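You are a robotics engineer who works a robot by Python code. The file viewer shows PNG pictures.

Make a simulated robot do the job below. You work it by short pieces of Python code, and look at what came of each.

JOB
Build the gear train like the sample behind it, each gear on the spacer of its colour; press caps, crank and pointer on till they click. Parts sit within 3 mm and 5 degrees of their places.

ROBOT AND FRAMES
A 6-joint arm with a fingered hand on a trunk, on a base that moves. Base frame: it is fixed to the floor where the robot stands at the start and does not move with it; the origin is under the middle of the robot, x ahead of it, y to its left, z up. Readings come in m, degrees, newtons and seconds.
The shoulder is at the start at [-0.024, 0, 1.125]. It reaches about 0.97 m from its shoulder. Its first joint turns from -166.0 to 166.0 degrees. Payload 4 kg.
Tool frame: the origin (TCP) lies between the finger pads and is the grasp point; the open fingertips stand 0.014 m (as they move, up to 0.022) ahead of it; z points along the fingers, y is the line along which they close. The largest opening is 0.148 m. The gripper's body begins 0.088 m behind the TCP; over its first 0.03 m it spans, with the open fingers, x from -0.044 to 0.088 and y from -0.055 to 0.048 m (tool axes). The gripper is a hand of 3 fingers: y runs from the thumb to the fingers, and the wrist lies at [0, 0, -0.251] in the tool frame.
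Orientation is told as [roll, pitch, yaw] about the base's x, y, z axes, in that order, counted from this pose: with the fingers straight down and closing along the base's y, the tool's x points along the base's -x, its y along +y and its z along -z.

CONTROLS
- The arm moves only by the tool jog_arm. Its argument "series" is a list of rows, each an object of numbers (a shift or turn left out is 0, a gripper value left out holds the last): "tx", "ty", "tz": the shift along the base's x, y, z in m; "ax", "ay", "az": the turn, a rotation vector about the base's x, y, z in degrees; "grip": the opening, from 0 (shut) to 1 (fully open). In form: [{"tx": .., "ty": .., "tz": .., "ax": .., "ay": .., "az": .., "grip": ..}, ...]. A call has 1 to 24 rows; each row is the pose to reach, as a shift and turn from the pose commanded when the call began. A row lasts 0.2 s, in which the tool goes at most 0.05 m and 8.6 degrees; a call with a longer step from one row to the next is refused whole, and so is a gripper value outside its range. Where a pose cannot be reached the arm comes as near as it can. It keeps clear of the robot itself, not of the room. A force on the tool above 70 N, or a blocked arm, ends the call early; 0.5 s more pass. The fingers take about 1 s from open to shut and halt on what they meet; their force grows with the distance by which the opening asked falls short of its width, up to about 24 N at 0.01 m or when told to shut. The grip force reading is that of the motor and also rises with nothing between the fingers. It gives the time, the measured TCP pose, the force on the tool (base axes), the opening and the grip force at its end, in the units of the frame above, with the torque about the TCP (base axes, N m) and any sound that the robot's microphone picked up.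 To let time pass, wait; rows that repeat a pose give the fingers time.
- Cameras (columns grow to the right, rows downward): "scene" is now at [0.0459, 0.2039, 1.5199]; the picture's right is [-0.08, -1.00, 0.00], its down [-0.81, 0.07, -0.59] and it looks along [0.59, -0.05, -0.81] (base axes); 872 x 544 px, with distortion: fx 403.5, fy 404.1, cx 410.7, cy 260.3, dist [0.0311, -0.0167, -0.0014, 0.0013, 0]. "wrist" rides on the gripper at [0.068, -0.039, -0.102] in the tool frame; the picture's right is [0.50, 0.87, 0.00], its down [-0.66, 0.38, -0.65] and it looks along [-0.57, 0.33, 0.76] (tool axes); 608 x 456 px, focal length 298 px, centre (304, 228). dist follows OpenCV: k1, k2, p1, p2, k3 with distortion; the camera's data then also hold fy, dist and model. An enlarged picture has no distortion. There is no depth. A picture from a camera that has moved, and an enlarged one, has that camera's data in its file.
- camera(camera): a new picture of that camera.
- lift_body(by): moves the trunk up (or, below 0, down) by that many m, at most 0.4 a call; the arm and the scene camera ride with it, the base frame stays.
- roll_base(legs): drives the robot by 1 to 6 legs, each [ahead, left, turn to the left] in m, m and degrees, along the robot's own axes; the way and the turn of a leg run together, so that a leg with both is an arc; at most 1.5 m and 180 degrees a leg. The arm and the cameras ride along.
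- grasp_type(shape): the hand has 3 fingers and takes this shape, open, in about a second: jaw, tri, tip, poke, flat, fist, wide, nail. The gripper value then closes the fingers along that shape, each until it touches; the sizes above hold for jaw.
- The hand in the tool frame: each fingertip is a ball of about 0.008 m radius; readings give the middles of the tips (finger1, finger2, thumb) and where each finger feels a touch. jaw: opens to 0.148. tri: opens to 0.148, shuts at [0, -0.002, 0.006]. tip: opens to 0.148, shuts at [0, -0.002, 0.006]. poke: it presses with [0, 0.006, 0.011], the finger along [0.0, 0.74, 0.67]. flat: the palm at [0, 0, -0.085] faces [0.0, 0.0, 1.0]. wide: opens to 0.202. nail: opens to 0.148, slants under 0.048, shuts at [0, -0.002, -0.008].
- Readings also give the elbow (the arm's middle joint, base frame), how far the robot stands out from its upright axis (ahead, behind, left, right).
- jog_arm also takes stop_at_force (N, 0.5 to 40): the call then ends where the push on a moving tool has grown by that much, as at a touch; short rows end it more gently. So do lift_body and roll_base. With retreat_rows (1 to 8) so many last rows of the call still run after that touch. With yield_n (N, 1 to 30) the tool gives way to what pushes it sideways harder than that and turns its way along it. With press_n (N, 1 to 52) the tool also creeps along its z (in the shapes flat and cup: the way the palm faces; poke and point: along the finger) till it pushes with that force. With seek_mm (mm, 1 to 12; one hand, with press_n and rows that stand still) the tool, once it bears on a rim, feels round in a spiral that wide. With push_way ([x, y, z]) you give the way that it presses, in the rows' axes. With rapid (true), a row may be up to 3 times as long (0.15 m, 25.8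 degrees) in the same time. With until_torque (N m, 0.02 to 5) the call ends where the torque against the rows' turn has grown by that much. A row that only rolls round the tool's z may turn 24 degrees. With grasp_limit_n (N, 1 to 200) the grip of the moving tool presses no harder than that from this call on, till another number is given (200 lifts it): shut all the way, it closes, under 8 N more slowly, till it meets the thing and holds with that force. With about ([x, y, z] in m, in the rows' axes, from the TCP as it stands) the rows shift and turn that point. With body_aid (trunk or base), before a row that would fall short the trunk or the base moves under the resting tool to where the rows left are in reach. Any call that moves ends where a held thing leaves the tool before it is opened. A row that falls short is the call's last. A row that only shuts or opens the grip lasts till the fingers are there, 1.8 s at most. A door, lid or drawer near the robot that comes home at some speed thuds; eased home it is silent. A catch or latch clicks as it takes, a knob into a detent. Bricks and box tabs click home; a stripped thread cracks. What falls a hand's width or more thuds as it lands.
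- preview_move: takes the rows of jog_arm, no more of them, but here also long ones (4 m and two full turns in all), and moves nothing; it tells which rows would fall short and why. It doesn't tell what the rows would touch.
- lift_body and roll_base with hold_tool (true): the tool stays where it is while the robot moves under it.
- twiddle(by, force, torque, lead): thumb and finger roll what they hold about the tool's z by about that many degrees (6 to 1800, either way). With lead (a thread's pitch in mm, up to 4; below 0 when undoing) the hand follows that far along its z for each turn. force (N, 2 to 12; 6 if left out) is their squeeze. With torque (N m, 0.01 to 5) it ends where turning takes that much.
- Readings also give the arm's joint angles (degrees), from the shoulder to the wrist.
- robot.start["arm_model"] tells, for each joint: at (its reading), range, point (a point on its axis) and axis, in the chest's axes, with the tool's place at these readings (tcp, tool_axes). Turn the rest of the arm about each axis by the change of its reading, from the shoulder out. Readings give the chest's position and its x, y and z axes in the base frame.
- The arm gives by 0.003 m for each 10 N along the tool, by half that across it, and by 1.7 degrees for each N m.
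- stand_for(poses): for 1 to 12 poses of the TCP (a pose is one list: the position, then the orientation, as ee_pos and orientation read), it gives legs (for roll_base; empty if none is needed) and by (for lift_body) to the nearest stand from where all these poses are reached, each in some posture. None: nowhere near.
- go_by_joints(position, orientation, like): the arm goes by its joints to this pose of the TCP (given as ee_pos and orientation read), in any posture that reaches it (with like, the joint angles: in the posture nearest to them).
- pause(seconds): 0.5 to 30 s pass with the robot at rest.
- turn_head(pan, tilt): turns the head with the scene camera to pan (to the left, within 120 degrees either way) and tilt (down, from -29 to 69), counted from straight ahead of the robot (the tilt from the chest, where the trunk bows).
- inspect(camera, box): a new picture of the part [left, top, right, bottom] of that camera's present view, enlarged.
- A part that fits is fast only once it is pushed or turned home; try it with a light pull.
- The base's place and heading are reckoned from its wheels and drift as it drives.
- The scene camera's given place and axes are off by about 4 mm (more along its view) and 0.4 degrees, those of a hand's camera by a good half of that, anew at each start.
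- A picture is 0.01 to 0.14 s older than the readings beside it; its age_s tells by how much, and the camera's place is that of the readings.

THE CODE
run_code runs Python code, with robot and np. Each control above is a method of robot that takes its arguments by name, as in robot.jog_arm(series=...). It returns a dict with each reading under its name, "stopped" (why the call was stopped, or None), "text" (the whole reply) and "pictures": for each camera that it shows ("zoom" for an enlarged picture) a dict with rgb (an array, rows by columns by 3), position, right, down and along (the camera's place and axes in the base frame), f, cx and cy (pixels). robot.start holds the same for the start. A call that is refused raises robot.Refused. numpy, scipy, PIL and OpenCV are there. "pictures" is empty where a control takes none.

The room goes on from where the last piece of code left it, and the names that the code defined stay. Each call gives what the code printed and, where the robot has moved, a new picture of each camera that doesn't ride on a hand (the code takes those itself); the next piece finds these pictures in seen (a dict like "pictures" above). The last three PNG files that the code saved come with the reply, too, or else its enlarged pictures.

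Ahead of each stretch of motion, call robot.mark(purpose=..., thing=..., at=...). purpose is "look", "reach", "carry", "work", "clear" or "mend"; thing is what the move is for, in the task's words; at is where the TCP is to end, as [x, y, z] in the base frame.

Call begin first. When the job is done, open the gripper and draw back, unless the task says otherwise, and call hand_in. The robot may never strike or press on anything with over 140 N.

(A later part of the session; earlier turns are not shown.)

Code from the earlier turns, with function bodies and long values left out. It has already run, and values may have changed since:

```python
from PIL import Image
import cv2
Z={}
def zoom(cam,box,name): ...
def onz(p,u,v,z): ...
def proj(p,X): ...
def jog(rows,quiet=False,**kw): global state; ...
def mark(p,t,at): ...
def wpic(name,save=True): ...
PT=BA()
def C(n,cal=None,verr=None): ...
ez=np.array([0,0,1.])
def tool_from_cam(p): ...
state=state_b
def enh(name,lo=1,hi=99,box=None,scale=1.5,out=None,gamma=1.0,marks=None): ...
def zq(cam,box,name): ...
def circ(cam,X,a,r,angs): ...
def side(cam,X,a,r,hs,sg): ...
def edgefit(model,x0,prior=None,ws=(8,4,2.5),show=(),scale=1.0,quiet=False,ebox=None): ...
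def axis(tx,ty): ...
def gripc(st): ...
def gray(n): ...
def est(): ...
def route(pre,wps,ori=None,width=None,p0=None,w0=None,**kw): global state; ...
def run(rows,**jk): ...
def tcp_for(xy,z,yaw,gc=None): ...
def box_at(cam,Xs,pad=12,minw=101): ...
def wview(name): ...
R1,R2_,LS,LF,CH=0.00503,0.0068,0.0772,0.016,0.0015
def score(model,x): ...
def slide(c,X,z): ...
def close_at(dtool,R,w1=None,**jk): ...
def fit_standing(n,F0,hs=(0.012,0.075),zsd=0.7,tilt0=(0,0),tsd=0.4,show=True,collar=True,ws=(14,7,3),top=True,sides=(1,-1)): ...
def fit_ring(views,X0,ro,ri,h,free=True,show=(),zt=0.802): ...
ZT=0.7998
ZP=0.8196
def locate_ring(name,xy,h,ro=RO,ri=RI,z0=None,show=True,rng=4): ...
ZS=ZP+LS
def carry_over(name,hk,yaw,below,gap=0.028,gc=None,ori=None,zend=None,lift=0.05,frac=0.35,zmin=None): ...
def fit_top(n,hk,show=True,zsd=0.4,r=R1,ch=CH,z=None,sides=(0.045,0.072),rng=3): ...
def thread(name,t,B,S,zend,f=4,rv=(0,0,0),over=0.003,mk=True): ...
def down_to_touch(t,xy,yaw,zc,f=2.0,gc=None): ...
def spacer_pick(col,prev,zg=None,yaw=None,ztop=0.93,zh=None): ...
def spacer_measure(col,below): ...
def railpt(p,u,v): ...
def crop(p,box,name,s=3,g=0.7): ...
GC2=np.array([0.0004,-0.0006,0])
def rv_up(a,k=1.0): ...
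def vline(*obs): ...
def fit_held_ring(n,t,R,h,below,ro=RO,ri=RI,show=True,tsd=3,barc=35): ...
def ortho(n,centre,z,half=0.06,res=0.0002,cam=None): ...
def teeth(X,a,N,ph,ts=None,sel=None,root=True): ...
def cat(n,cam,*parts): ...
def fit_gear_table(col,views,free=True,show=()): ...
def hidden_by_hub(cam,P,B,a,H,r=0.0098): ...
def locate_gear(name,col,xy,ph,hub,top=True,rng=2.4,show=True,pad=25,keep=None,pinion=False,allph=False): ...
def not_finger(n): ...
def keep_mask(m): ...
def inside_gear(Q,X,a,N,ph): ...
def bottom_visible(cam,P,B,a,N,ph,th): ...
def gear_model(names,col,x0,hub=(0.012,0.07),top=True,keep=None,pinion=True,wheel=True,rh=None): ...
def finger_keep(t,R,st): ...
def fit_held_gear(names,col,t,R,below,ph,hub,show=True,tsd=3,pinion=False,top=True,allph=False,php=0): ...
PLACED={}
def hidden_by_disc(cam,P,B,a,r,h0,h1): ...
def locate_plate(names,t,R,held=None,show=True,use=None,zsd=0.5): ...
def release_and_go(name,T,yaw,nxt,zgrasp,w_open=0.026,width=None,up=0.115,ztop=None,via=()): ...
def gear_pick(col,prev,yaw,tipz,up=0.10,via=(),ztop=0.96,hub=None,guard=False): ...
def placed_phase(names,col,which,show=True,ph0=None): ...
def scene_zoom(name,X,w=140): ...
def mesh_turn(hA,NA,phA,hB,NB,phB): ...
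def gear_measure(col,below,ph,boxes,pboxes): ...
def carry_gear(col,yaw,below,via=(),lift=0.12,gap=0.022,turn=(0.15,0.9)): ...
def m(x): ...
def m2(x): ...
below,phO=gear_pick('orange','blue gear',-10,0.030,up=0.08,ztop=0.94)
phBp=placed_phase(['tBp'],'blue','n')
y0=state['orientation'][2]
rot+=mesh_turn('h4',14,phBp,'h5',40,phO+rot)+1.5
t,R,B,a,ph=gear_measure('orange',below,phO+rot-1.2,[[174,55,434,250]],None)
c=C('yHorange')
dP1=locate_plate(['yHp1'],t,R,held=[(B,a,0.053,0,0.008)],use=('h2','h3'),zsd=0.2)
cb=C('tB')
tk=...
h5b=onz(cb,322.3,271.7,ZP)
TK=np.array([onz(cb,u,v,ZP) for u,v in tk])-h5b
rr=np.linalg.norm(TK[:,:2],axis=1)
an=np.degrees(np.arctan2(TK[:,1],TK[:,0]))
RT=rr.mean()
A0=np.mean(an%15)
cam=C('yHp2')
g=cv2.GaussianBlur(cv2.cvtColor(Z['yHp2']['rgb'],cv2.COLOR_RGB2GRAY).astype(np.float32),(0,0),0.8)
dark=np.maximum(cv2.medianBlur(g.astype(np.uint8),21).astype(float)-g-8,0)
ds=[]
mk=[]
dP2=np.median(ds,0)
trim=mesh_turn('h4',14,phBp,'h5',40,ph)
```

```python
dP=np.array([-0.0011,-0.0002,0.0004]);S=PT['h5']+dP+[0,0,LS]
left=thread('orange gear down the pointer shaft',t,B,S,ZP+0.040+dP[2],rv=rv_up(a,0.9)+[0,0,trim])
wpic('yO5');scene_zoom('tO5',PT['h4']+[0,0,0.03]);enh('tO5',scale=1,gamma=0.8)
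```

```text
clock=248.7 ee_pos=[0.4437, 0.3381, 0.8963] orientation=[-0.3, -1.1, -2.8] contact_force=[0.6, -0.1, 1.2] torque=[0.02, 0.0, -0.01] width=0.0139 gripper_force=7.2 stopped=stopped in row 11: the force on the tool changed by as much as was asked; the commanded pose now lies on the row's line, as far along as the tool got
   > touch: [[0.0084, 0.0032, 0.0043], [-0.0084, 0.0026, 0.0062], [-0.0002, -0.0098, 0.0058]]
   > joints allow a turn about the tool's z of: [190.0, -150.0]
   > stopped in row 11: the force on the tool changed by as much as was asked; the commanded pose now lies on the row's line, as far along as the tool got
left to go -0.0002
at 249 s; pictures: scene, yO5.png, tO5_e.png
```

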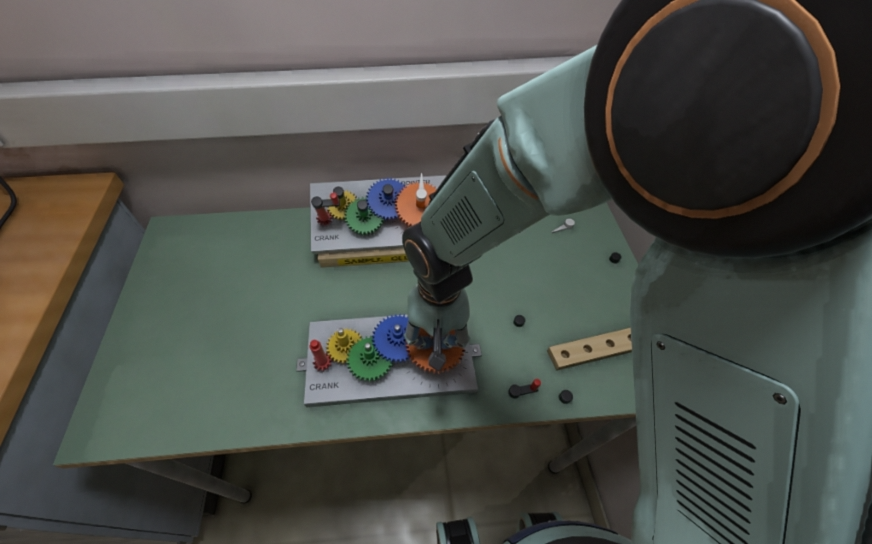

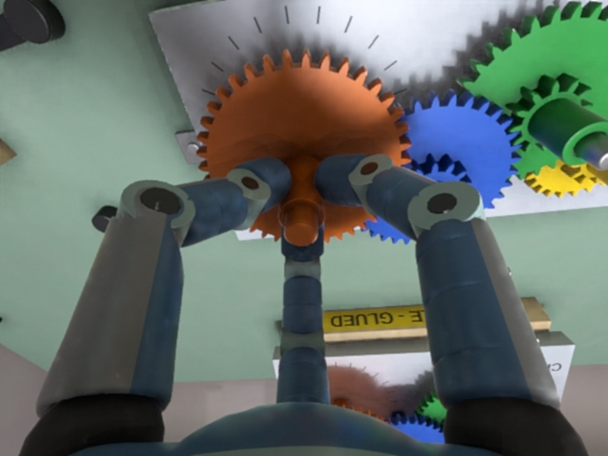

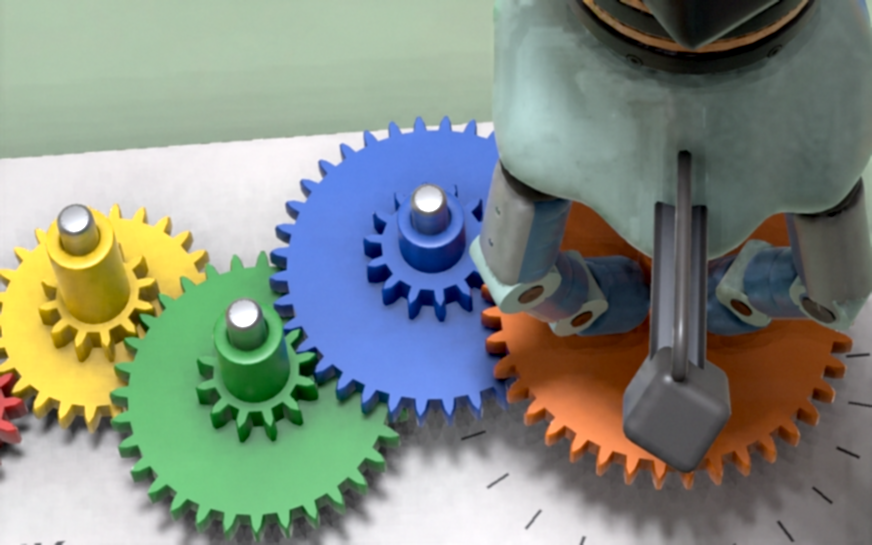

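```python
PLACED['orange']=dict(ph=ph+trim)
CAPS=dict(B=np.array([0.5935,0.2293]),C=np.array([0.8435,0.1084]),A=np.array([0.4967,0.1053]))
yaw=-45;xy=CAPS['B']
T=tcp_for(xy,ZT+0.052,yaw,GC2)
release_and_go('orange gear',T,yaw,'first cap',ZT+0.016,w_open=0.034,up=0.07,ztop=0.93)
c,t,R=wview('yC1');zq('wrist',box_at(c,[np.r_[xy,ZT],np.r_[xy,ZT+0.014]],pad=30),'yC1a');cam=C('yC1a')
def m(x):
    B=np.r_[x[:2]/1000,ZT];r,h=x[2:4]/1000
    return cat('yC1a',cam,circ(cam,B+ez*(h-0.0005),ez,r,np.r_[105:256:8]),circ(cam,B,ez,r,np.r_[-70:71:8]),*[side(cam,B,ez,r,np.linspace(0.001,0.011,8),s) for s in(1,-1)])
x=max([np.r_[xy*1000+[dx,dy],r,h] for dx in np.arange(-3,3.1,.5) for dy in np.arange(-3,3.1,.5) for r in(10,10.5,11) for h in(12,13,14)],key=lambda x:score(m,x))
x=edgefit(m,x,ws=(6,4,2.5),show=['yC1a'])
scene_zoom('tAll',PT['h3']+[0.02,-0.01,0.04],w=170);enh('tAll',scale=1,gamma=0.8)
```

```text
clock=249.6 ee_pos=[0.4437, 0.3381, 0.8962] orientation=[-0.3, -1.1, -2.8] contact_force=[0.6, -0.5, -0.5] torque=[-0.03, 0.0, -0.03] width=0.0345 gripper_force=0.1 stopped=None
   > mean force: [-0.05, 0.27, 0.72]
   > joints allow a turn about the tool's z of: [190.0, -150.0]
clock=252.3 ee_pos=[0.5935, 0.2298, 0.852] orientation=[0.0, -0.1, -44.9] contact_force=[-0.3, -0.1, 0.3] torque=[0.0, -0.01, -0.02] width=0.0336 gripper_force=0.1 stopped=None
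   > joints allow a turn about the tool's z of: [190.0, -150.0]
fit [593.57 231.55  10.54  13.13] sd [0.04 0.02 0.02 0.11] med res 0.34 inl 0.91
at 252 s; pictures: scene, yC1a_e.png, tAll_e.png
```

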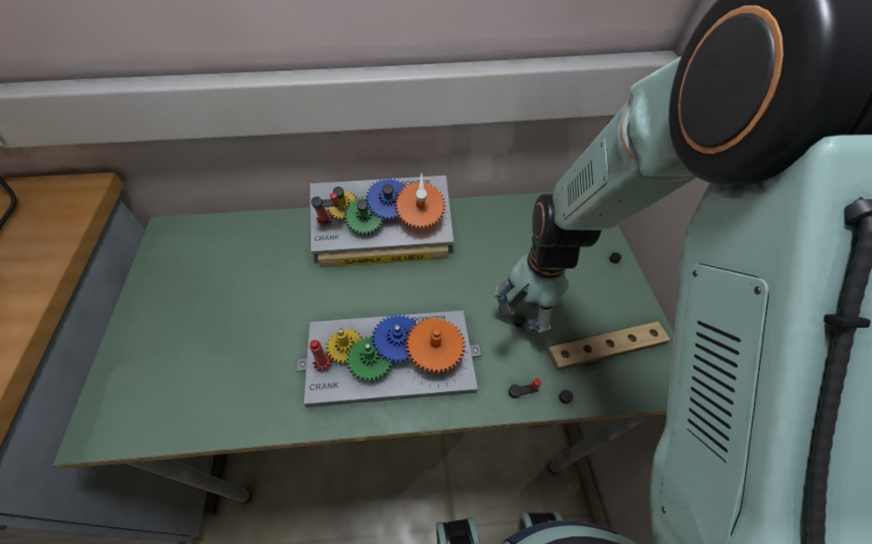

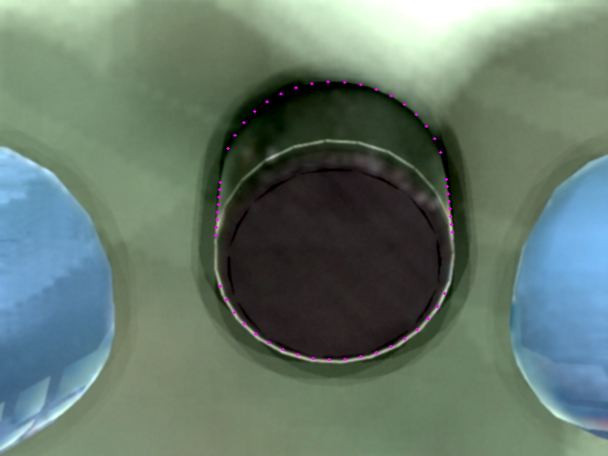

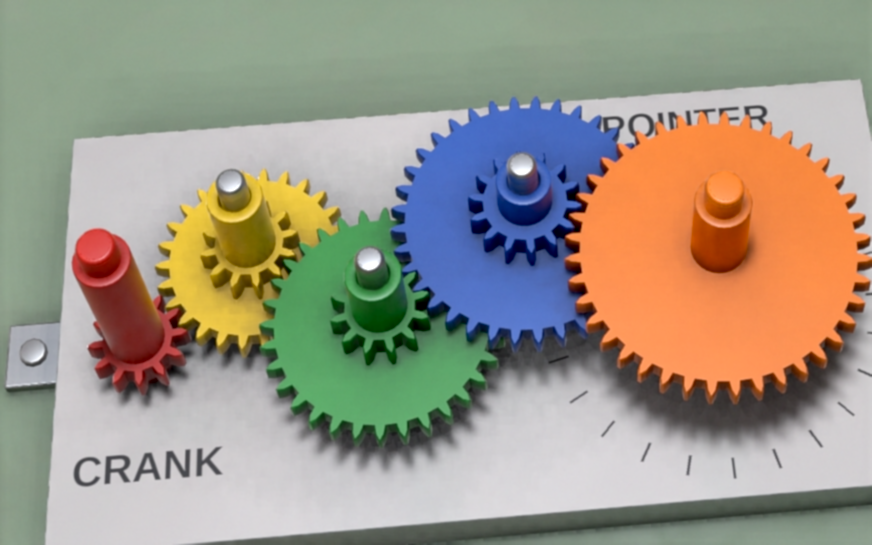

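```python
RCAP,HCAP=0.0105,0.013
def cap_model(n,cam,ro,h,barc=70,tarc=(105,256),sides=True,keep=None,x0=None):
    def raw(x):
        B=x[:3]/1000;a=axis(x[3],x[4])
        out=[circ(cam,B+a*(h-0.0008),a,ro,np.r_[tarc[0]:tarc[1]:6]),circ(cam,B,a,ro,np.r_[-barc:barc+1:5]),circ(cam,B+a*(h-0.001),a,ro,np.r_[-60:61:8])]
        if sides: out+=[side(cam,B,a,ro,np.linspace(0.001,h-0.002,8),s) for s in(1,-1)]
        return out
    masks=[keep(n,P) if keep else np.ones(len(P),bool) for P,T in raw(x0)]
    return lambda x:[(n,cam,P[k],T[k]) for (P,T),k in zip(raw(x),masks) if k.sum()>1]
def locate_cap(name,xy,ro=RCAP,h=HCAP,show=True,rng=3.6):
    c,t,R=wview(name);n=name+'a';zq('wrist',box_at(c,[np.r_[xy,ZT],np.r_[xy,ZT+h]],pad=30),n);x0=np.r_[np.array(xy)*1000,ZT*1000,0,0];m=cap_model(n,C(n),ro,h,x0=x0)
    x=max([x0+[dx,dy,0,0,0] for dx in np.arange(-rng,rng+.1,.3) for dy in np.arange(-rng,rng+.1,.3)],key=lambda x:score(m,x))
    x=edgefit(m,x,prior=lambda x:np.r_[(x[2]-x0[2])/0.3,x[3:]/0.05],ws=(5,3),show=[n] if show else []);print('tool',t);return x[:3]/1000,t,R
def grasp_low(t,xy,yaw,name,ro=RCAP,h=HCAP):
    down_to_touch(t,xy,yaw,ZT+0.0155)
    X,t,R=locate_cap(name,xy,ro,h);off=R.T@(X-t)-GC2;print('offset',off);assert np.linalg.norm(off[:2])<0.0025
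    r=close_at([0,0],R,grasp_limit_n=7);assert 0.013<gripc(r)[1]<0.020 and r['gripper_force']>3
    return 0.0147
def carry_top(name,hk,ztop,yaw,below,gap=0.028,lift=0.06,frac=0.35,force=16,via=None,turn=(0.08,0.9)):
    p=est();T=tcp_for(PT[hk][:2],ztop+gap+below,yaw,GC2);mark('carry',name,[T[0],T[1],ztop-0.01+below])
    mid=p+(T-p)*frac if via is None else np.r_[via,0];mid[2]=max(T[2]+0.003,0.947)
    rows=route([dict(tz=0.003),dict(tz=0.009),dict(tz=0.018)],[p+[0,0,lift],mid,T],yaw,rad=0.04,v=0.045,p0=p,turn=turn)
    return run(rows,grasp_limit_n=force)
def fit_held_cap(n,t,R,below,ro=RCAP,h=HCAP,show=True):
    gc,_=gripc(state);G=t+R@np.r_[(gc[:2]*2+GC2[:2])/3,0.005];L=below-0.005;x0=np.r_[(G-ez*L)*1000,0,0]
    m=cap_model(n,C(n),ro,h,barc=35,tarc=(115,246),sides=False,x0=x0)
    x=max([x0+[dx,dy,dz,0,0] for dx in np.arange(-2.4,2.5,.3) for dy in np.arange(-2.4,2.5,.3) for dz in(-1,0,1)],key=lambda x:score(m,x))
    def pr(x): a=axis(x[3],x[4]);return np.r_[(x[:3]+(a*L-G)*1000)/[0.8,0.8,0.6],x[3:5]/2.5]
    x=edgefit(m,x,prior=pr,ws=(6,4,2.5),show=[n] if show else []);print('prior',pr(x),'tool',t);return x[:3]/1000,axis(x[3],x[4])
def fit_top2(n,hk,z=None,r=R1,ch=CH,rf=0.0036,rng=3):
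    cam=C(n);z=ZS if z is None else z
    def m(x):
        X=np.r_[x[:2]/1000,z]
        return cat(n,cam,circ(cam,X-[0,0,ch],ez,r,np.r_[100:261:8]),circ(cam,X,ez,rf,np.r_[0:360:20]),*[side(cam,X,ez,r,-np.linspace(0.002,0.008,6),s) for s in(1,-1)])
    x0=PT[hk][:2]*1000;x=max([x0+[dx,dy] for dx in np.arange(-rng,rng+.1,0.2) for dy in np.arange(-rng,rng+.1,0.2)],key=lambda x:score(m,x))
    x=edgefit(m,x,ws=(4,2.5));enh(n,scale=1,out='top',gamma=0.8,marks=[(proj(cam,q[2]),(255,0,255)) for q in m(x)]);return np.r_[x/1000,z]
def cap_measure(name,hk,below):
    c,t,R=wview(name);Image.fromarray(Z[name]['rgb']).save(name+'.png');zq('wrist',[244,130,365,221],name+'a')
    B,a=fit_held_cap(name+'a',t,R,below);S=fit_top2(name+'a',hk);print('B',B,'S',S,PT[hk]);return t,B,a,S
below=grasp_low(t,x[:2]/1000,yaw,'yC2')
carry_top('cap to the second shaft','h2',ZS,-45,below)
t,B,a,S=cap_measure('yC3','h2',below)
```

```text
clock=254.9 ee_pos=[0.5943, 0.2308, 0.8153] orientation=[0.1, -0.2, -44.8] contact_force=[0.0, 0.4, 0.0] torque=[0.02, -0.01, 0.0] width=0.0337 gripper_force=0.1 stopped=stopped in row 7: the force on the tool changed by as much as was asked; the commanded pose now lies on the row's line, as far along as the tool got
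   > joints allow a turn about the tool's z of: [190.0, -160.0]
   > stopped in row 7: the force on the tool changed by as much as was asked; the commanded pose now lies on the row's line, as far along as the tool got
fit [593.48 230.49 800.63  -1.69   0.19] sd [0.07 0.03 0.09 0.15 0.17] med res 0.41 inl 0.86
tool [0.595  0.2313 0.8144]
offset [ 0.0002 -0.001   0.0138]
clock=256.0 ee_pos=[0.5942, 0.2307, 0.8153] orientation=[0.1, -0.2, -44.8] contact_force=[0.6, -1.1, 0.6] torque=[0.0, 0.0, 0.03] width=0.0173 gripper_force=6.9 stopped=None
   > mean force: [0.21, 0.05, 0.92]
   > touch: [[0.0097, 0.0054, 0.0046], [-0.0073, 0.0051, 0.0049], [0.0001, -0.0082, 0.0049]]
   > joints allow a turn about the tool's z of: [190.0, -160.0]
(array([0.0001, 0.0013, 0.0052]), np.float64(0.015807277078306908))
clock=259.3 ee_pos=[0.3695, 0.4825, 0.9411] orientation=[0.1, -0.2, -44.8] contact_force=[-1.0, -0.8, 0.5] torque=[-0.02, 0.01, 0.01] width=0.0165 gripper_force=15.9 stopped=None
   > touch: [[0.009, 0.0053, 0.0053], [-0.0095, 0.0049, 0.0048], [0.0001, -0.0092, 0.0049]]
   > joints allow a turn about the tool's z of: [140.0, -200.0]
fit [367.35 485.02 928.36  -0.56  -0.35] sd [0.12 0.08 0.22 0.19 0.31] med res 0.15 inl 0.93
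prior [-3.3797  0.699   4.7205 -0.2256 -0.1414] tool [0.3695 0.4833 0.9402]
fit [368.88 483.23] sd [0.03 0.02] med res 0.24 inl 0.86
B [0.3674 0.485  0.9284] S [0.3689 0.4832 0.8968] [0.3691 0.4823 0.8196]
at 259 s; pictures: scene, yC3.png, yC3a_e.png, top.png
```

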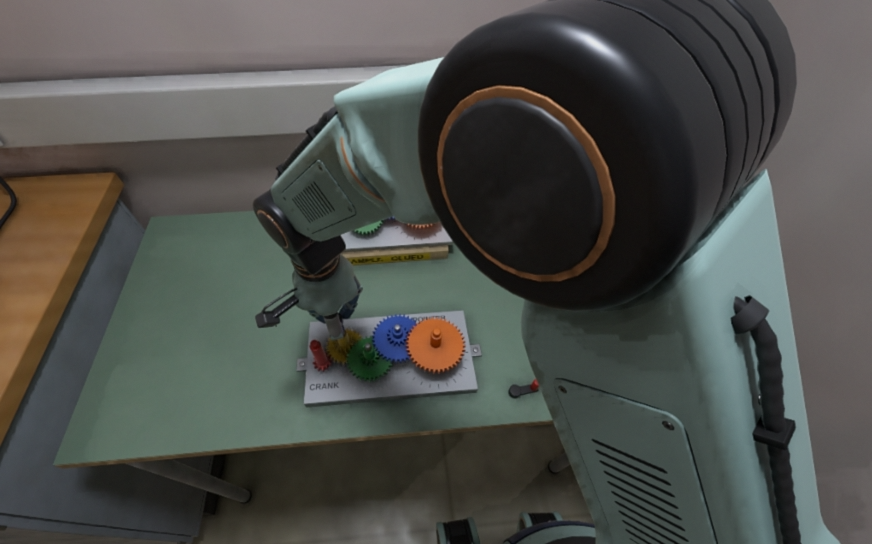

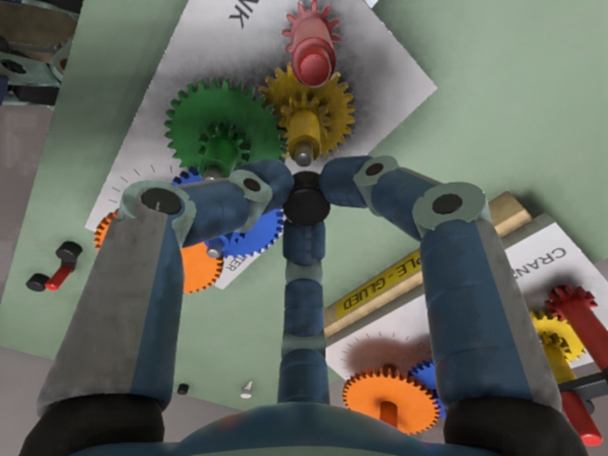

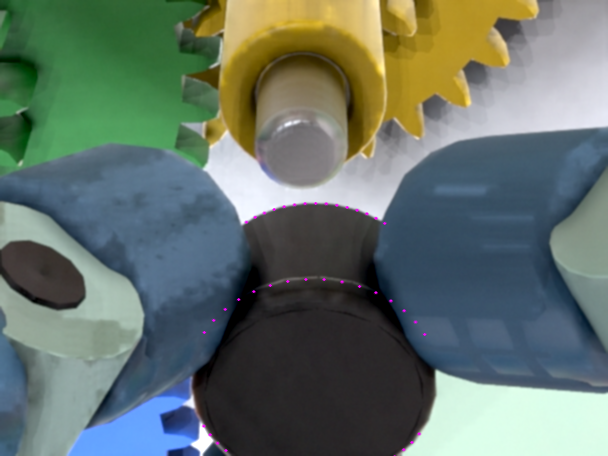

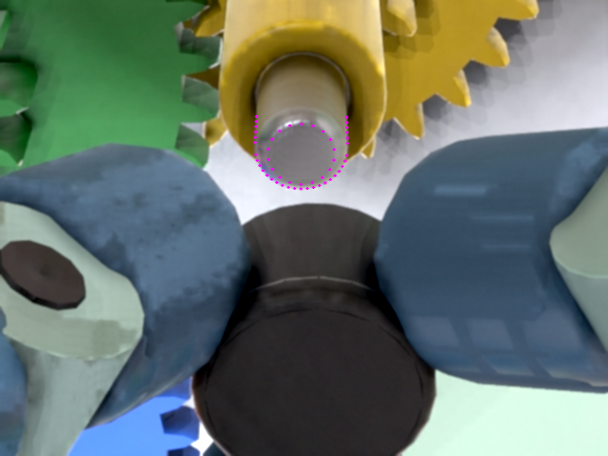

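```python
zq('wrist',[254,158,355,234],'yC3b')
B,a=fit_held_cap('yC3b',t,tool_from_cam(C('yC3'))[1],below);R=tool_from_cam(C('yC3'))[1];print(B,R.T@(B-t),gripc(state))
enh('yC2a',scale=1,gamma=0.8,out='c2')
```

```text
fit [369.25 484.63 925.    -0.72  -1.49] sd [0.15 0.1  0.28 0.19 0.33] med res 0.22 inl 0.81
prior [-1.0444 -0.0341 -0.8846 -0.2886 -0.597 ] tool [0.3695 0.4833 0.9402]
[0.3692 0.4846 0.925 ] [0.0012 0.0008 0.0152] (array([0.0005, 0.002 , 0.005 ]), np.float64(0.01519171086162738))
at 259 s; pictures: yC3b_e.png, c2.png
```

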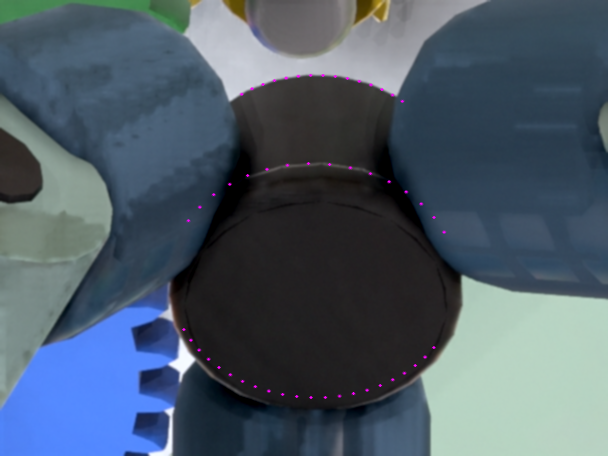

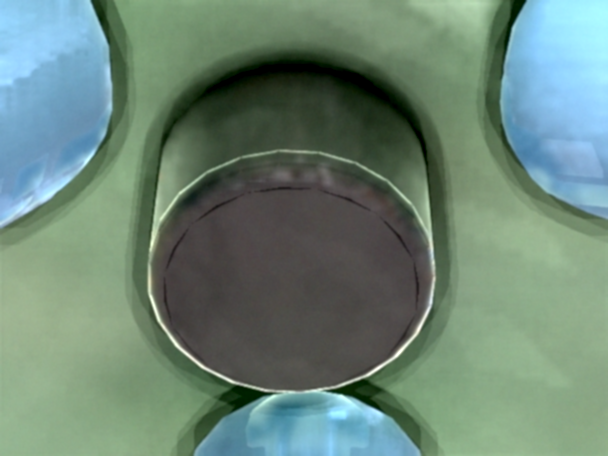

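```python
HR=0.0115
def rim_model(n,h=HR,near=25,far=(95,266)):
    cam=C(n)
    return lambda x:cat(n,cam,circ(cam,x[:3]/1000+ez*h,ez,x[3]/1000,np.r_[-near:near+1:5]),circ(cam,x[:3]/1000+ez*h,ez,x[3]/1000,np.r_[far[0]:far[1]:6]))
for n,x0 in(('yC2a',[593.5,230.5]),('yC1a',[593.6,231.5])):
    m=rim_model(n);x=max([np.r_[x0[0]+dx,x0[1]+dy,ZT*1000,r] for dx in np.arange(-2,2,.2) for dy in np.arange(-2,2,.2) for r in(10.4,10.6,10.8)],key=lambda x:score(m,x))
    x=edgefit(m,x,prior=lambda x:[(x[2]-ZT*1000)/0.001],ws=(4,3),show=[n] if n=='yC2a' else [])
    tt_,RR=tool_from_cam(C(n));print(RR.T@(x[:3]/1000-tt_))
    if n=='yC2a': RRIM=x[3]
def fit_rim_held(n,t,R,below,rr,h=HR,show=True,near=25,far=(95,266)):
    m=rim_model(n,h,near,far);G=(t+R@np.r_[GC2[:2],below])*1000
    x=max([np.r_[G+[dx,dy,dz],rr] for dx in np.arange(-3,3.1,.3) for dy in np.arange(-3,3.1,.3) for dz in(-1,0,1,2,3)],key=lambda x:score(m,x))
    x=edgefit(m,x,prior=lambda x:[(x[3]-rr)/0.001],ws=(4,3),show=[n] if show else []);B=x[:3]/1000;print('in tool',R.T@(B-t),'tips',gripc(state)[0]);return B
B=fit_rim_held('yC3b',t,R,below,RRIM)
```

```text
fit [594.74 230.09 799.8   10.41] sd [0.02 0.02 0.   0.02] med res 0.29 inl 0.98
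[-0.0006 -0.001   0.0146]
fit [594.49 231.32 799.8   10.36] sd [0.02 0.02 0.   0.01] med res 0.25 inl 1.0
[0.0009 0.0016 0.0517]
fit [367.96 484.78 928.64  10.41] sd [0.14 0.04 0.19 0.  ] med res 0.67 inl 0.68
in tool [ 0.0022 -0.      0.0116] tips [0.0005 0.002  0.005 ]
at 259 s; pictures: yC2a_e.png, yC3b_e.png
```

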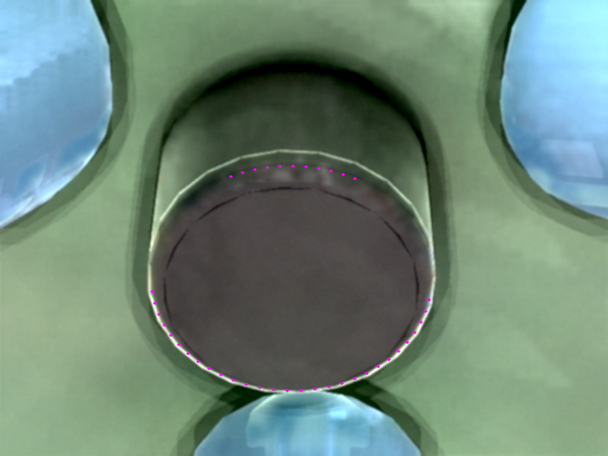

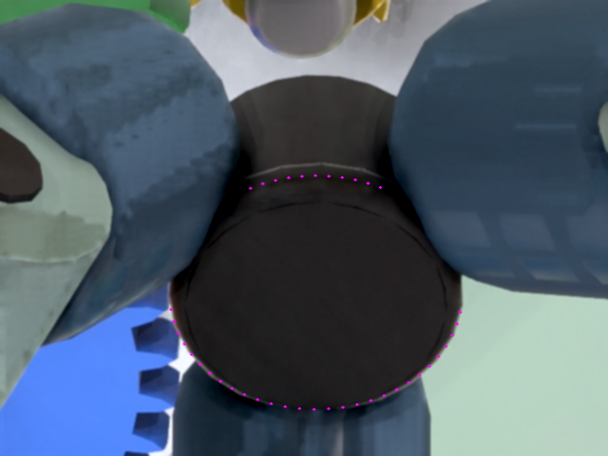

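```python
def cap_model2(n,dims,barc=35,near=25,far=(95,266),sides=False):
    cam=C(n)
    def m(x):
        r,h1,h2=(x[5:8] if dims is None else np.array(dims))/1000;B=x[:3]/1000;a=axis(x[3],x[4])
        out=[circ(cam,B+a*h2,a,r,np.r_[far[0]:far[1]:6]),circ(cam,B,a,r,np.r_[-barc:barc+1:4])]
        if near: out+=[circ(cam,B+a*h1,a,r,np.r_[-near:near+1:5])]
        if sides: out+=[side(cam,B,a,r,np.linspace(0.001,0.010,8),s) for s in(1,-1)]
        return cat(n,cam,*out)
    return m
for n,x0 in(('yC1a',[593.6,231.5]),('yC2a',[593.7,230.4])):
    m=cap_model2(n,None,barc=70,near=50,sides=True,far=(110,251));x=np.r_[x0,ZT*1000,0,0,10.54,11,12.6]
    x=edgefit(m,x,prior=lambda x:np.r_[(x[2]-ZT*1000)/0.001,x[3:5]/0.001],ws=(7,5,3),show=[n]);tt_,RR=tool_from_cam(C(n));print(RR.T@(x[:3]/1000-tt_))
    if n=='yC1a': CD=x[5:8].copy()
def fit_held_cap(n,t,R,below,dims,show=True,near=25,far=(95,266)):
    gc,_=gripc(state);G=t+R@np.r_[(gc[:2]*2+GC2[:2])/3,0.005];L=below-0.005;x0=np.r_[(G-ez*L)*1000,0,0];m=cap_model2(n,dims,near=near,far=far)
    x=max([x0+[dx,dy,dz,0,0] for dx in np.arange(-2.4,2.5,.3) for dy in np.arange(-2.4,2.5,.3) for dz in(-1,0,1,2)],key=lambda x:score(m,x))
    def pr(x): a=axis(x[3],x[4]);return np.r_[(x[:3]+(a*L-G)*1000)/[0.8,0.8,0.8],x[3:5]/2]
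    x=edgefit(m,x,prior=pr,ws=(6,4,2.5),show=[n] if show else []);B=x[:3]/1000;print('in tool',R.T@(B-t),'tips',gc);return B,axis(x[3],x[4])
B,a=fit_held_cap('yC3b',t,R,0.014,CD)
```

```text
fit [593.56 231.55 799.8   -0.    -0.    10.53  11.55  12.67] sd [0.03 0.02 0.   0.   0.   0.02 0.06 0.1 ] med res 0.31 inl 0.89
[0.0018 0.0011 0.0517]
fit [593.42 230.47 799.8   -0.    -0.    10.51  11.67  13.31] sd [0.03 0.01 0.   0.   0.   0.02 0.04 0.06] med res 0.3 inl 0.87
[ 0.0007 -0.0017  0.0146]
fit [367.72 484.77 927.64  -0.14   0.09] sd [0.09 0.07 0.12 0.16 0.39] med res 0.41 inl 0.9
in tool [ 0.0024 -0.0002  0.0126] tips [0.0005 0.002  0.005 ]
at 259 s; pictures: yC1a_e.png, yC2a_e.png, yC3b_e.png
```

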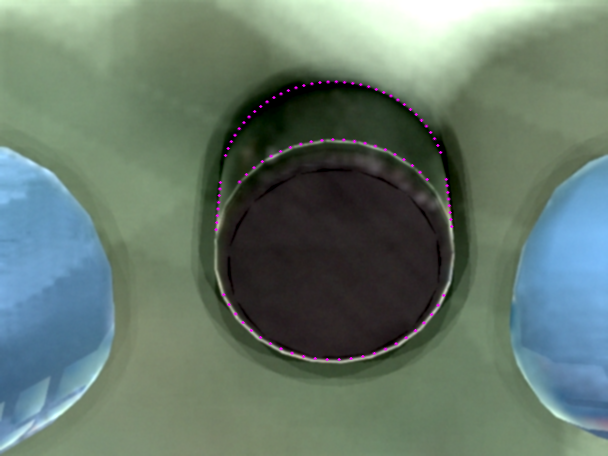

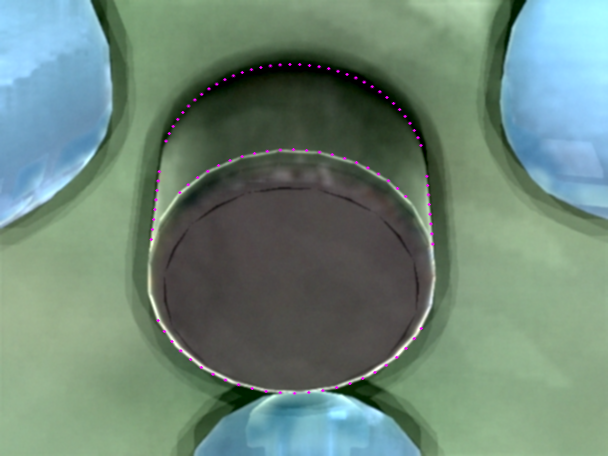

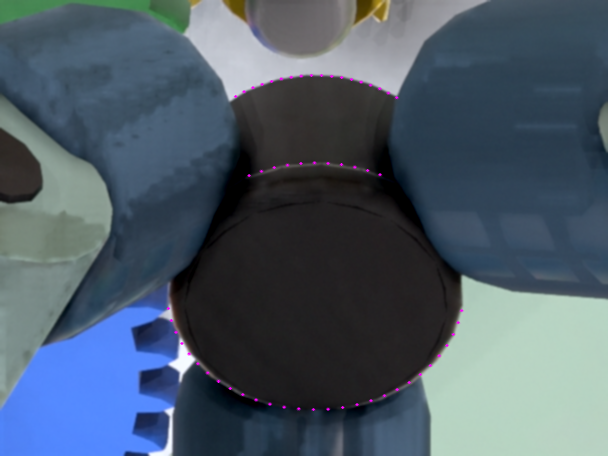

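```python
CD=np.array([10.52,11.65,13.2])
B=slide(C('yC3'),B,t[2]-0.0135);print(B,S)
left=thread('cap onto the second shaft',t,B,S,ZP+0.0655,f=5,over=0.001)
wpic('yC4');zoom('wrist',[244,130,365,231],'yC4a');print(state['fingertips'])
```

```text
[0.3683 0.4846 0.9267] [0.3689 0.4832 0.8968]
clock=262.2 ee_pos=[0.3697, 0.4817, 0.9012] orientation=[0.1, -0.1, -44.8] contact_force=[-0.4, -0.4, 2.0] torque=[0.0, 0.01, 0.01] width=0.0169 gripper_force=15.9 stopped=stopped in row 9: the force on the tool changed by as much as was asked; the commanded pose now lies on the row's line, as far along as the tool got
   > touch: [[0.0096, 0.006, 0.0051], [-0.0088, 0.0049, 0.0043], [0.0009, -0.0091, 0.0043]]
   > joints allow a turn about the tool's z of: [130.0, -200.0]
   > heard: snap
   > stopped in row 9: the force on the tool changed by as much as was asked; the commanded pose now lies on the row's line, as far along as the tool got
left to go 0.0017
[[0.0148, 0.0071, 0.0047], [-0.0133, 0.0083, 0.0051], [-0.0005, -0.0132, 0.0051]]
at 262 s; pictures: scene, yC4.png, yC4a.png
```

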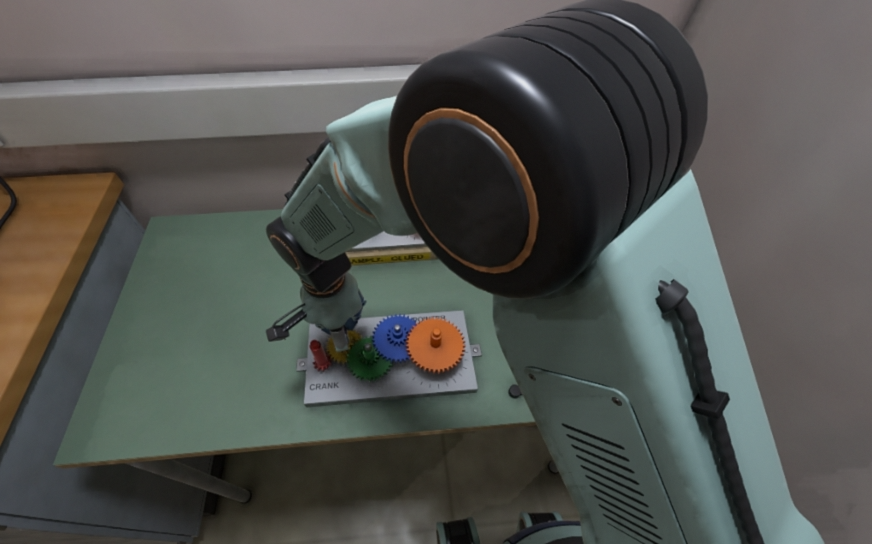

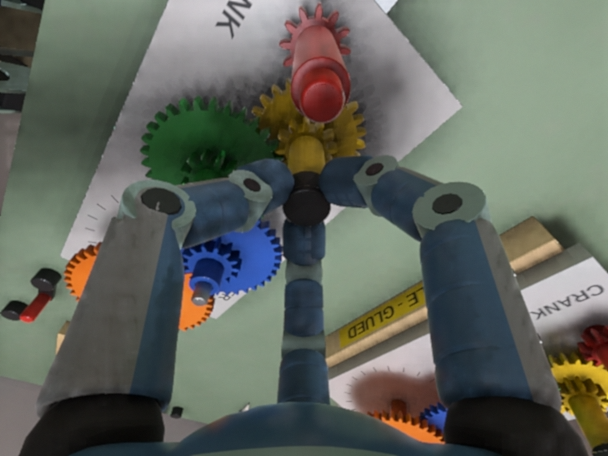

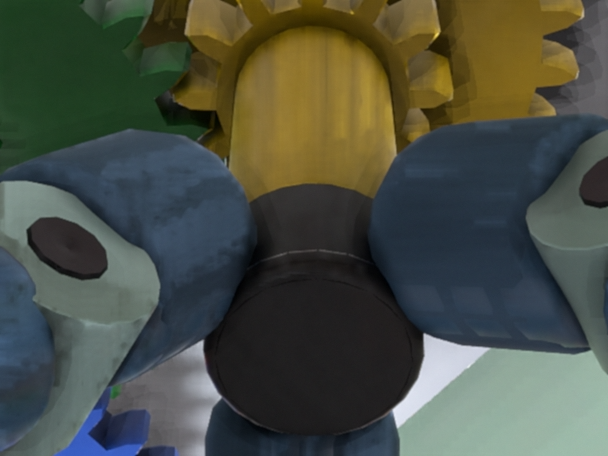

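```python
mark('work','light pull on the first cap',est()+[0,0,0.002])
z0=est()[2]
r=jog([dict(tz=0.0015),dict(tz=0.003),dict(tz=0.003),dict(tz=0.003)],stop_at_force=4);print(est()[2]-z0)
wpic('yC5',False);zoom('wrist',[244,130,365,231],'yC5a');
```

```text
clock=263.2 ee_pos=[0.3691, 0.4817, 0.9024] orientation=[0.1, -0.2, -44.8] contact_force=[0.1, -0.1, -1.9] torque=[-0.01, 0.01, 0.01] width=0.0168 gripper_force=16.2 stopped=None
   > mean force: [0.25, 0.03, -1.4]
   > touch: [[0.0103, 0.0067, 0.0049], [-0.0091, 0.0048, 0.0051], [0.0001, -0.0087, 0.005]]
   > joints allow a turn about the tool's z of: [140.0, -200.0]
0.0018715866597043274
at 263 s; pictures: scene, yC5a.png
```

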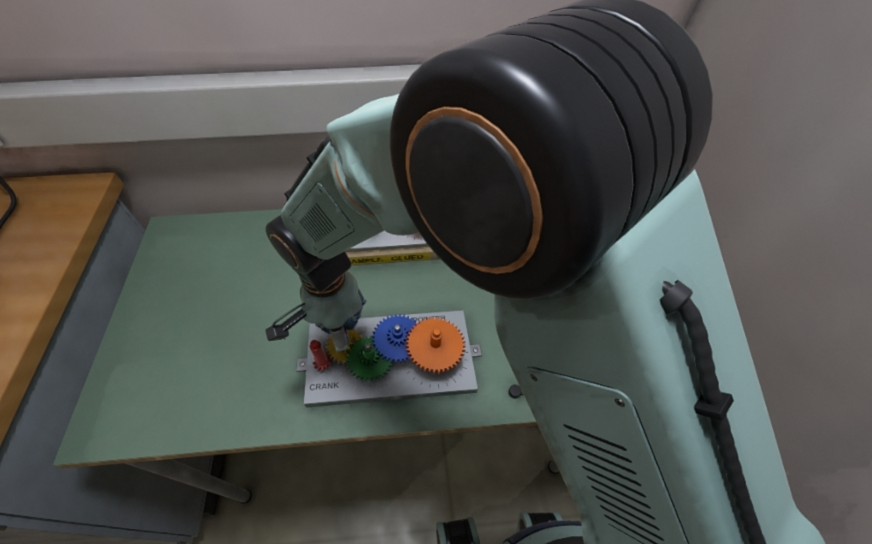

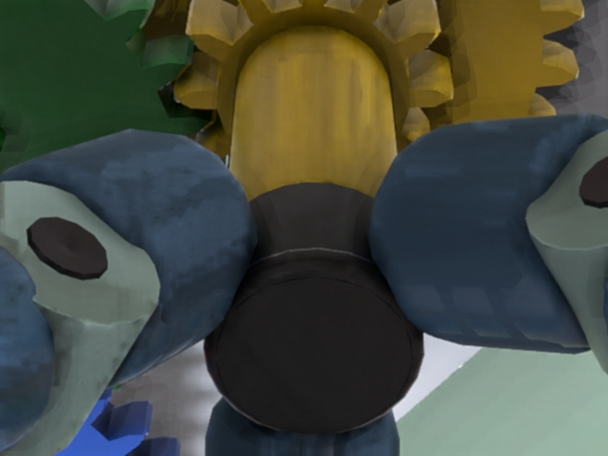

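```python
mark('work','seat the first cap again',est()+[0,0,-0.002])
r=jog([dict(tz=-0.002),dict(tz=-0.0035)])
PLACED['yellow']['cap']=True
def locate_cap(name,xy,dims=None,show=True,rng=3.6,far=(110,251),barc=70,near=50,sides=True):
    dims=CD if dims is None else dims
    c,t,R=wview(name);n=name+'a';zq('wrist',box_at(c,[np.r_[xy,ZT],np.r_[xy,ZT+0.013]],pad=30),n);x0=np.r_[np.array(xy)*1000,ZT*1000,0,0];m=cap_model2(n,dims,barc=barc,near=near,sides=sides,far=far)
    x=max([x0+[dx,dy,0,0,0] for dx in np.arange(-rng,rng+.1,.3) for dy in np.arange(-rng,rng+.1,.3)],key=lambda x:score(m,x))
    x=edgefit(m,x,prior=lambda x:np.r_[(x[2]-x0[2])/0.3,x[3:]/0.01],ws=(5,3),show=[n] if show else []);print('tool',t);return x[:3]/1000,t,R
def cap_pick(key,yaw,prev,name,up=0.075,via=()):
    xy=CAPS[key];T=tcp_for(xy,ZT+0.052,yaw,GC2)
    release_and_go(prev,T,yaw,name,ZT+0.016,w_open=0.034,up=up,ztop=0.945,via=via)
    X,t,R=locate_cap('yK1'+key,xy,show=False);assert np.linalg.norm(X[:2]-xy)<0.004
    r=down_to_touch(t,X[:2],yaw,ZT+0.0152);assert est()[2]<ZT+0.018
    X,t,R=locate_cap('yK2'+key,X[:2]);off=R.T@(X-t)-GC2;print('offset',off);assert np.linalg.norm(off[:2])<0.0025
    r=close_at([0,0],R,grasp_limit_n=7);assert 0.013<gripc(r)[1]<0.020 and r['gripper_force']>3
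def cap_measure(name,hk):
    c,t,R=wview(name);Image.fromarray(Z[name]['rgb']).save(name+'.png');zq('wrist',[254,158,355,234],name+'b');zq('wrist',[254,115,355,191],name+'a')
    B,a=fit_held_cap(name+'b',t,R,0.014,CD);S=fit_top2(name+'a',hk);B2=slide(c,B,(B[2]+t[2]-0.014)/2);print('B',B,B2,'S',S,PT[hk]);return t,B2,a,S
cap_pick('C',-12,'first cap','second cap',via=[[0.58,0.30,0.965]])
carry_top('cap to the third shaft','h3',ZS,3,0.014)
t,B,a,S=cap_measure('yK3C','h3')
```

```text
clock=263.8 ee_pos=[0.3699, 0.4806, 0.9002] orientation=[0.1, -0.1, -44.8] contact_force=[0.0, 0.2, 2.5] torque=[0.03, 0.06, -0.01] width=0.0168 gripper_force=15.8 stopped=None
   > touch: [[0.0098, 0.0067, 0.0051], [-0.0094, 0.0056, 0.0053], [-0.0003, -0.009, 0.0056]]
   > joints allow a turn about the tool's z of: [130.0, -200.0]
clock=264.8 ee_pos=[0.3694, 0.4814, 0.8993] orientation=[0.1, -0.1, -44.8] contact_force=[0.1, -0.1, 0.0] torque=[0.03, -0.01, -0.03] width=0.0359 gripper_force=0.0 stopped=None
   > mean force: [0.16, -0.09, 1.27]
   > joints allow a turn about the tool's z of: [130.0, -200.0]
clock=269.5 ee_pos=[0.8444, 0.1104, 0.852] orientation=[-0.2, 0.2, -12.5] contact_force=[0.2, 0.3, -0.3] torque=[0.0, 0.0, 0.0] width=0.0362 gripper_force=0.0 stopped=None
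   > joints allow a turn about the tool's z of: [240.0, -100.0]
fit [844.78 110.1  798.18  -0.     0.  ] sd [0.07 0.03 0.15 0.01 0.01] med res 0.4 inl 0.89
tool [0.8445 0.1097 0.8516]
clock=272.2 ee_pos=[0.8448, 0.1106, 0.8147] orientation=[-0.2, 0.1, -12.5] contact_force=[-0.4, 0.5, 0.4] torque=[-0.01, -0.01, -0.03] width=0.0311 gripper_force=5.2 stopped=stopped in row 7: the force on the tool changed by as much as was asked; the commanded pose now lies on the row's line, as far along as the tool got
   > joints allow a turn about the tool's z of: [240.0, -100.0]
   > stopped in row 7: the force on the tool changed by as much as was asked; the commanded pose now lies on the row's line, as far along as the tool got
fit [843.9  108.83 799.58  -0.    -0.  ] sd [0.06 0.03 0.11 0.01 0.01] med res 0.6 inl 0.82
tool [0.8458 0.1098 0.8142]
offset [ 0.0013 -0.0007  0.0146]
clock=273.9 ee_pos=[0.8432, 0.1099, 0.8149] orientation=[-0.2, 0.1, -12.5] contact_force=[-0.2, 0.0, 1.0] torque=[-0.04, 0.04, 0.03] width=0.0177 gripper_force=7.0 stopped=None
   > mean force: [0.27, 0.12, 1.23]
   > touch: [[0.0093, 0.0046, 0.0049], [-0.0084, 0.0047, 0.0053], [-0.0003, -0.0102, 0.0062]]
   > joints allow a turn about the tool's z of: [240.0, -100.0]
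(array([-0.0001,  0.0012,  0.0048]), np.float64(0.01565487081264118))
clock=278.2 ee_pos=[0.3684, 0.4273, 0.9393] orientation=[-0.2, 0.0, 3.3] contact_force=[-0.4, -1.5, -0.4] torque=[0.0, -0.04, -0.02] width=0.017 gripper_force=16.4 stopped=None
   > touch: [[0.0091, 0.0057, 0.0045], [-0.0086, 0.006, 0.0055], [0.0008, -0.0092, 0.0046]]
   > joints allow a turn about the tool's z of: [190.0, -150.0]
fit [368.14 428.37 925.8    0.03   0.38] sd [0.08 0.08 0.12 0.28 0.35] med res 0.44 inl 0.94
in tool [0.0013 0.0004 0.0136] tips [0.0001 0.0008 0.0054]
fit [368.16 426.96] sd [0.02 0.02] med res 0.31 inl 0.78
B [0.3681 0.4284 0.9258] [0.3682 0.4284 0.9256] S [0.3682 0.427  0.8968] [0.3695 0.4269 0.8196]
at 278 s; pictures: scene, yK3C.png, yK3Cb_e.png, top.png
```

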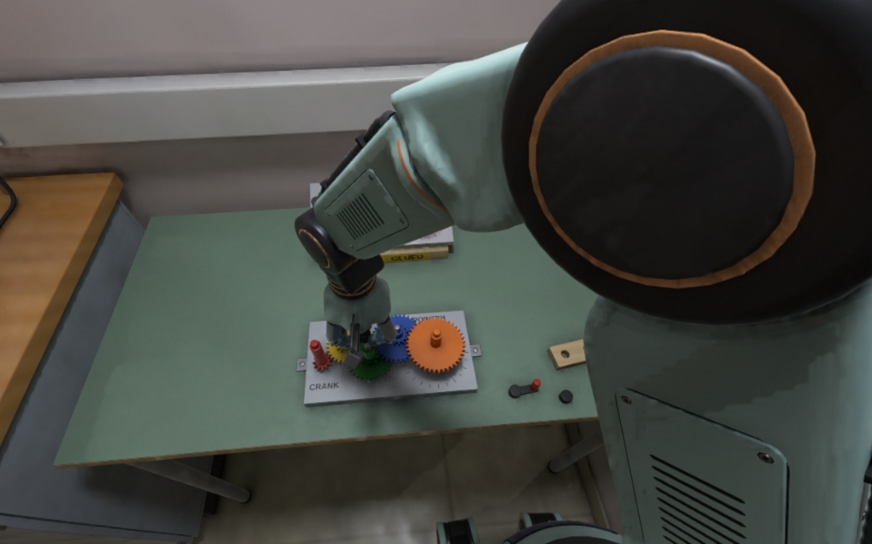

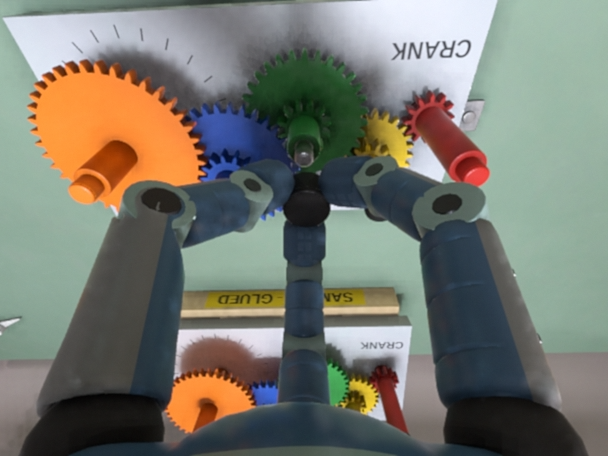

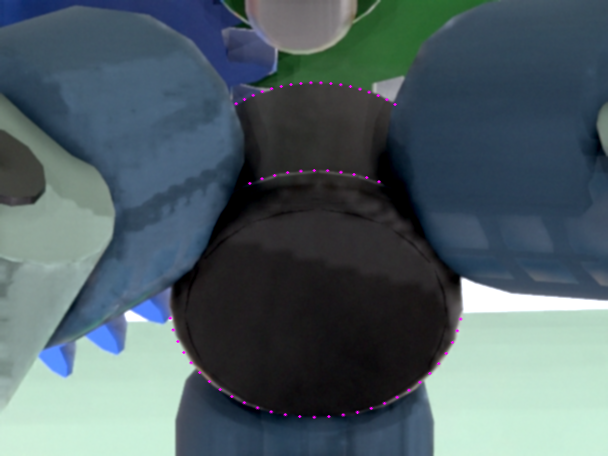

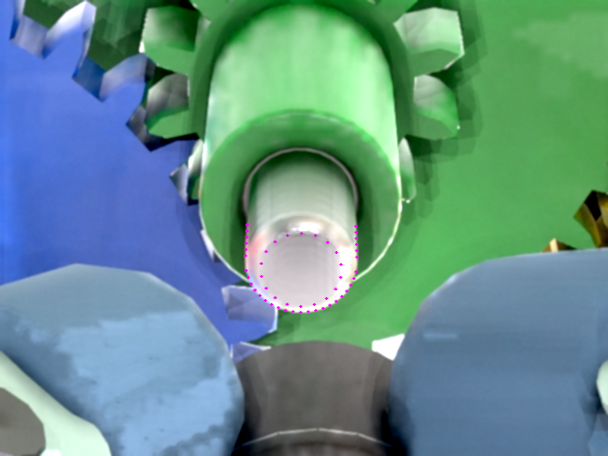

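```python
def press_on(name,t,B,S,zend,rv=(0,0,0),f=8):
    mark('work',name,[S[0],S[1],t[2]-(B[2]-zend)])
    left=thread(name,t,B,S,zend,f=f,over=0.005,rv=rv,mk=False)
    return 'snap' in state['text'] or 'click' in state['text'],left
ok,left=press_on('cap onto the third shaft',t,B,S,ZS-0.010);assert ok
PLACED['green']['cap']=True
cap_pick('A',-78,'second cap','third cap')
carry_top('cap to the fourth shaft','h4',ZS,-45,0.014,lift=0.09,frac=0.3,turn=(0.2,0.9))
t,B,a,S=cap_measure('yK3A','h4')
```

```text
clock=281.0 ee_pos=[0.369, 0.4257, 0.9004] orientation=[-0.2, 0.1, 3.3] contact_force=[0.2, -0.5, 2.7] torque=[0.02, 0.02, 0.04] width=0.0173 gripper_force=16.6 stopped=stopped in row 8: the force on the tool changed by as much as was asked; the commanded pose now lies on the row's line, as far along as the tool got
   > touch: [[0.0094, 0.0066, 0.0047], [-0.0084, 0.0061, 0.005], [-0.0002, -0.0088, 0.005]]
   > joints allow a turn about the tool's z of: [180.0, -150.0]
   > heard: snap
   > stopped in row 8: the force on the tool changed by as much as was asked; the commanded pose now lies on the row's line, as far along as the tool got
left to go -0.001
clock=281.9 ee_pos=[0.3702, 0.4259, 0.8986] orientation=[-0.2, 0.1, 3.3] contact_force=[-0.5, -0.1, 0.8] torque=[-0.02, -0.01, 0.01] width=0.0354 gripper_force=0.1 stopped=None
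   > mean force: [-0.09, 0.07, 1.82]
   > joints allow a turn about the tool's z of: [180.0, -150.0]
clock=285.8 ee_pos=[0.4983, 0.1043, 0.8528] orientation=[0.2, -0.2, -78.2] contact_force=[-1.2, 0.3, -0.2] torque=[0.03, 0.01, -0.01] width=0.0348 gripper_force=0.2 stopped=None
   > joints allow a turn about the tool's z of: [180.0, -170.0]
fit [496.69 107.38 800.05  -0.     0.  ] sd [0.04 0.04 0.11 0.01 0.01] med res 0.25 inl 0.96
tool [0.4974 0.1044 0.8522]
clock=288.4 ee_pos=[0.4975, 0.1076, 0.8151] orientation=[0.0, -0.3, -78.2] contact_force=[-0.1, 0.1, 1.4] torque=[0.0, -0.01, -0.01] width=0.0351 gripper_force=0.1 stopped=stopped in row 7: the force on the tool changed by as much as was asked; the commanded pose now lies on the row's line, as far along as the tool got
   > touch: [[0.0212, 0.011, 0.0154], -, -]
   > joints allow a turn about the tool's z of: [250.0, -140.0]
   > stopped in row 7: the force on the tool changed by as much as was asked; the commanded pose now lies on the row's line, as far along as the tool got
fit [496.77 107.06 799.54   0.    -0.  ] sd [0.05 0.06 0.11 0.01 0.01] med res 0.62 inl 0.85
tool [0.4973 0.1074 0.8147]
offset [-0.0005 -0.      0.0152]
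clock=289.8 ee_pos=[0.4974, 0.1075, 0.8149] orientation=[0.0, -0.3, -78.2] contact_force=[-0.5, -0.3, 0.1] torque=[-0.02, -0.01, 0.04] width=0.0169 gripper_force=6.8 stopped=None
   > mean force: [0.18, 0.26, 1.12]
   > touch: [[0.0079, 0.0044, 0.0053], [-0.0085, 0.0044, 0.0053], [-0.0002, -0.0114, 0.0052]]
   > joints allow a turn about the tool's z of: [250.0, -140.0]
(array([ 0.0003, -0.0007,  0.0059]), np.float64(0.015662494871679127))
clock=293.1 ee_pos=[0.4251, 0.4029, 0.9394] orientation=[0.0, 0.0, -45.0] contact_force=[0.0, -1.2, -0.4] torque=[-0.02, -0.02, 0.03] width=0.0169 gripper_force=15.7 stopped=None
   > touch: [[0.0093, 0.0057, 0.0056], [-0.009, 0.0042, 0.0051], [-0.0001, -0.011, 0.005]]
   > joints allow a turn about the tool's z of: [150.0, -190.0]
fit [423.09 402.83 925.28   0.35  -0.3 ] sd [0.08 0.07 0.11 0.15 0.36] med res 0.33 inl 0.86
in tool [ 0.0018 -0.0014  0.0137] tips [ 0.0004 -0.0011  0.0051]
fit [422.96 403.57] sd [0.02 0.02] med res 0.36 inl 0.82
B [0.4231 0.4028 0.9253] [0.4232 0.4028 0.9251] S [0.423  0.4036 0.8968] [0.4243 0.4019 0.8196]
at 293 s; pictures: scene, yK3A.png, yK3Ab_e.png, top.png
```

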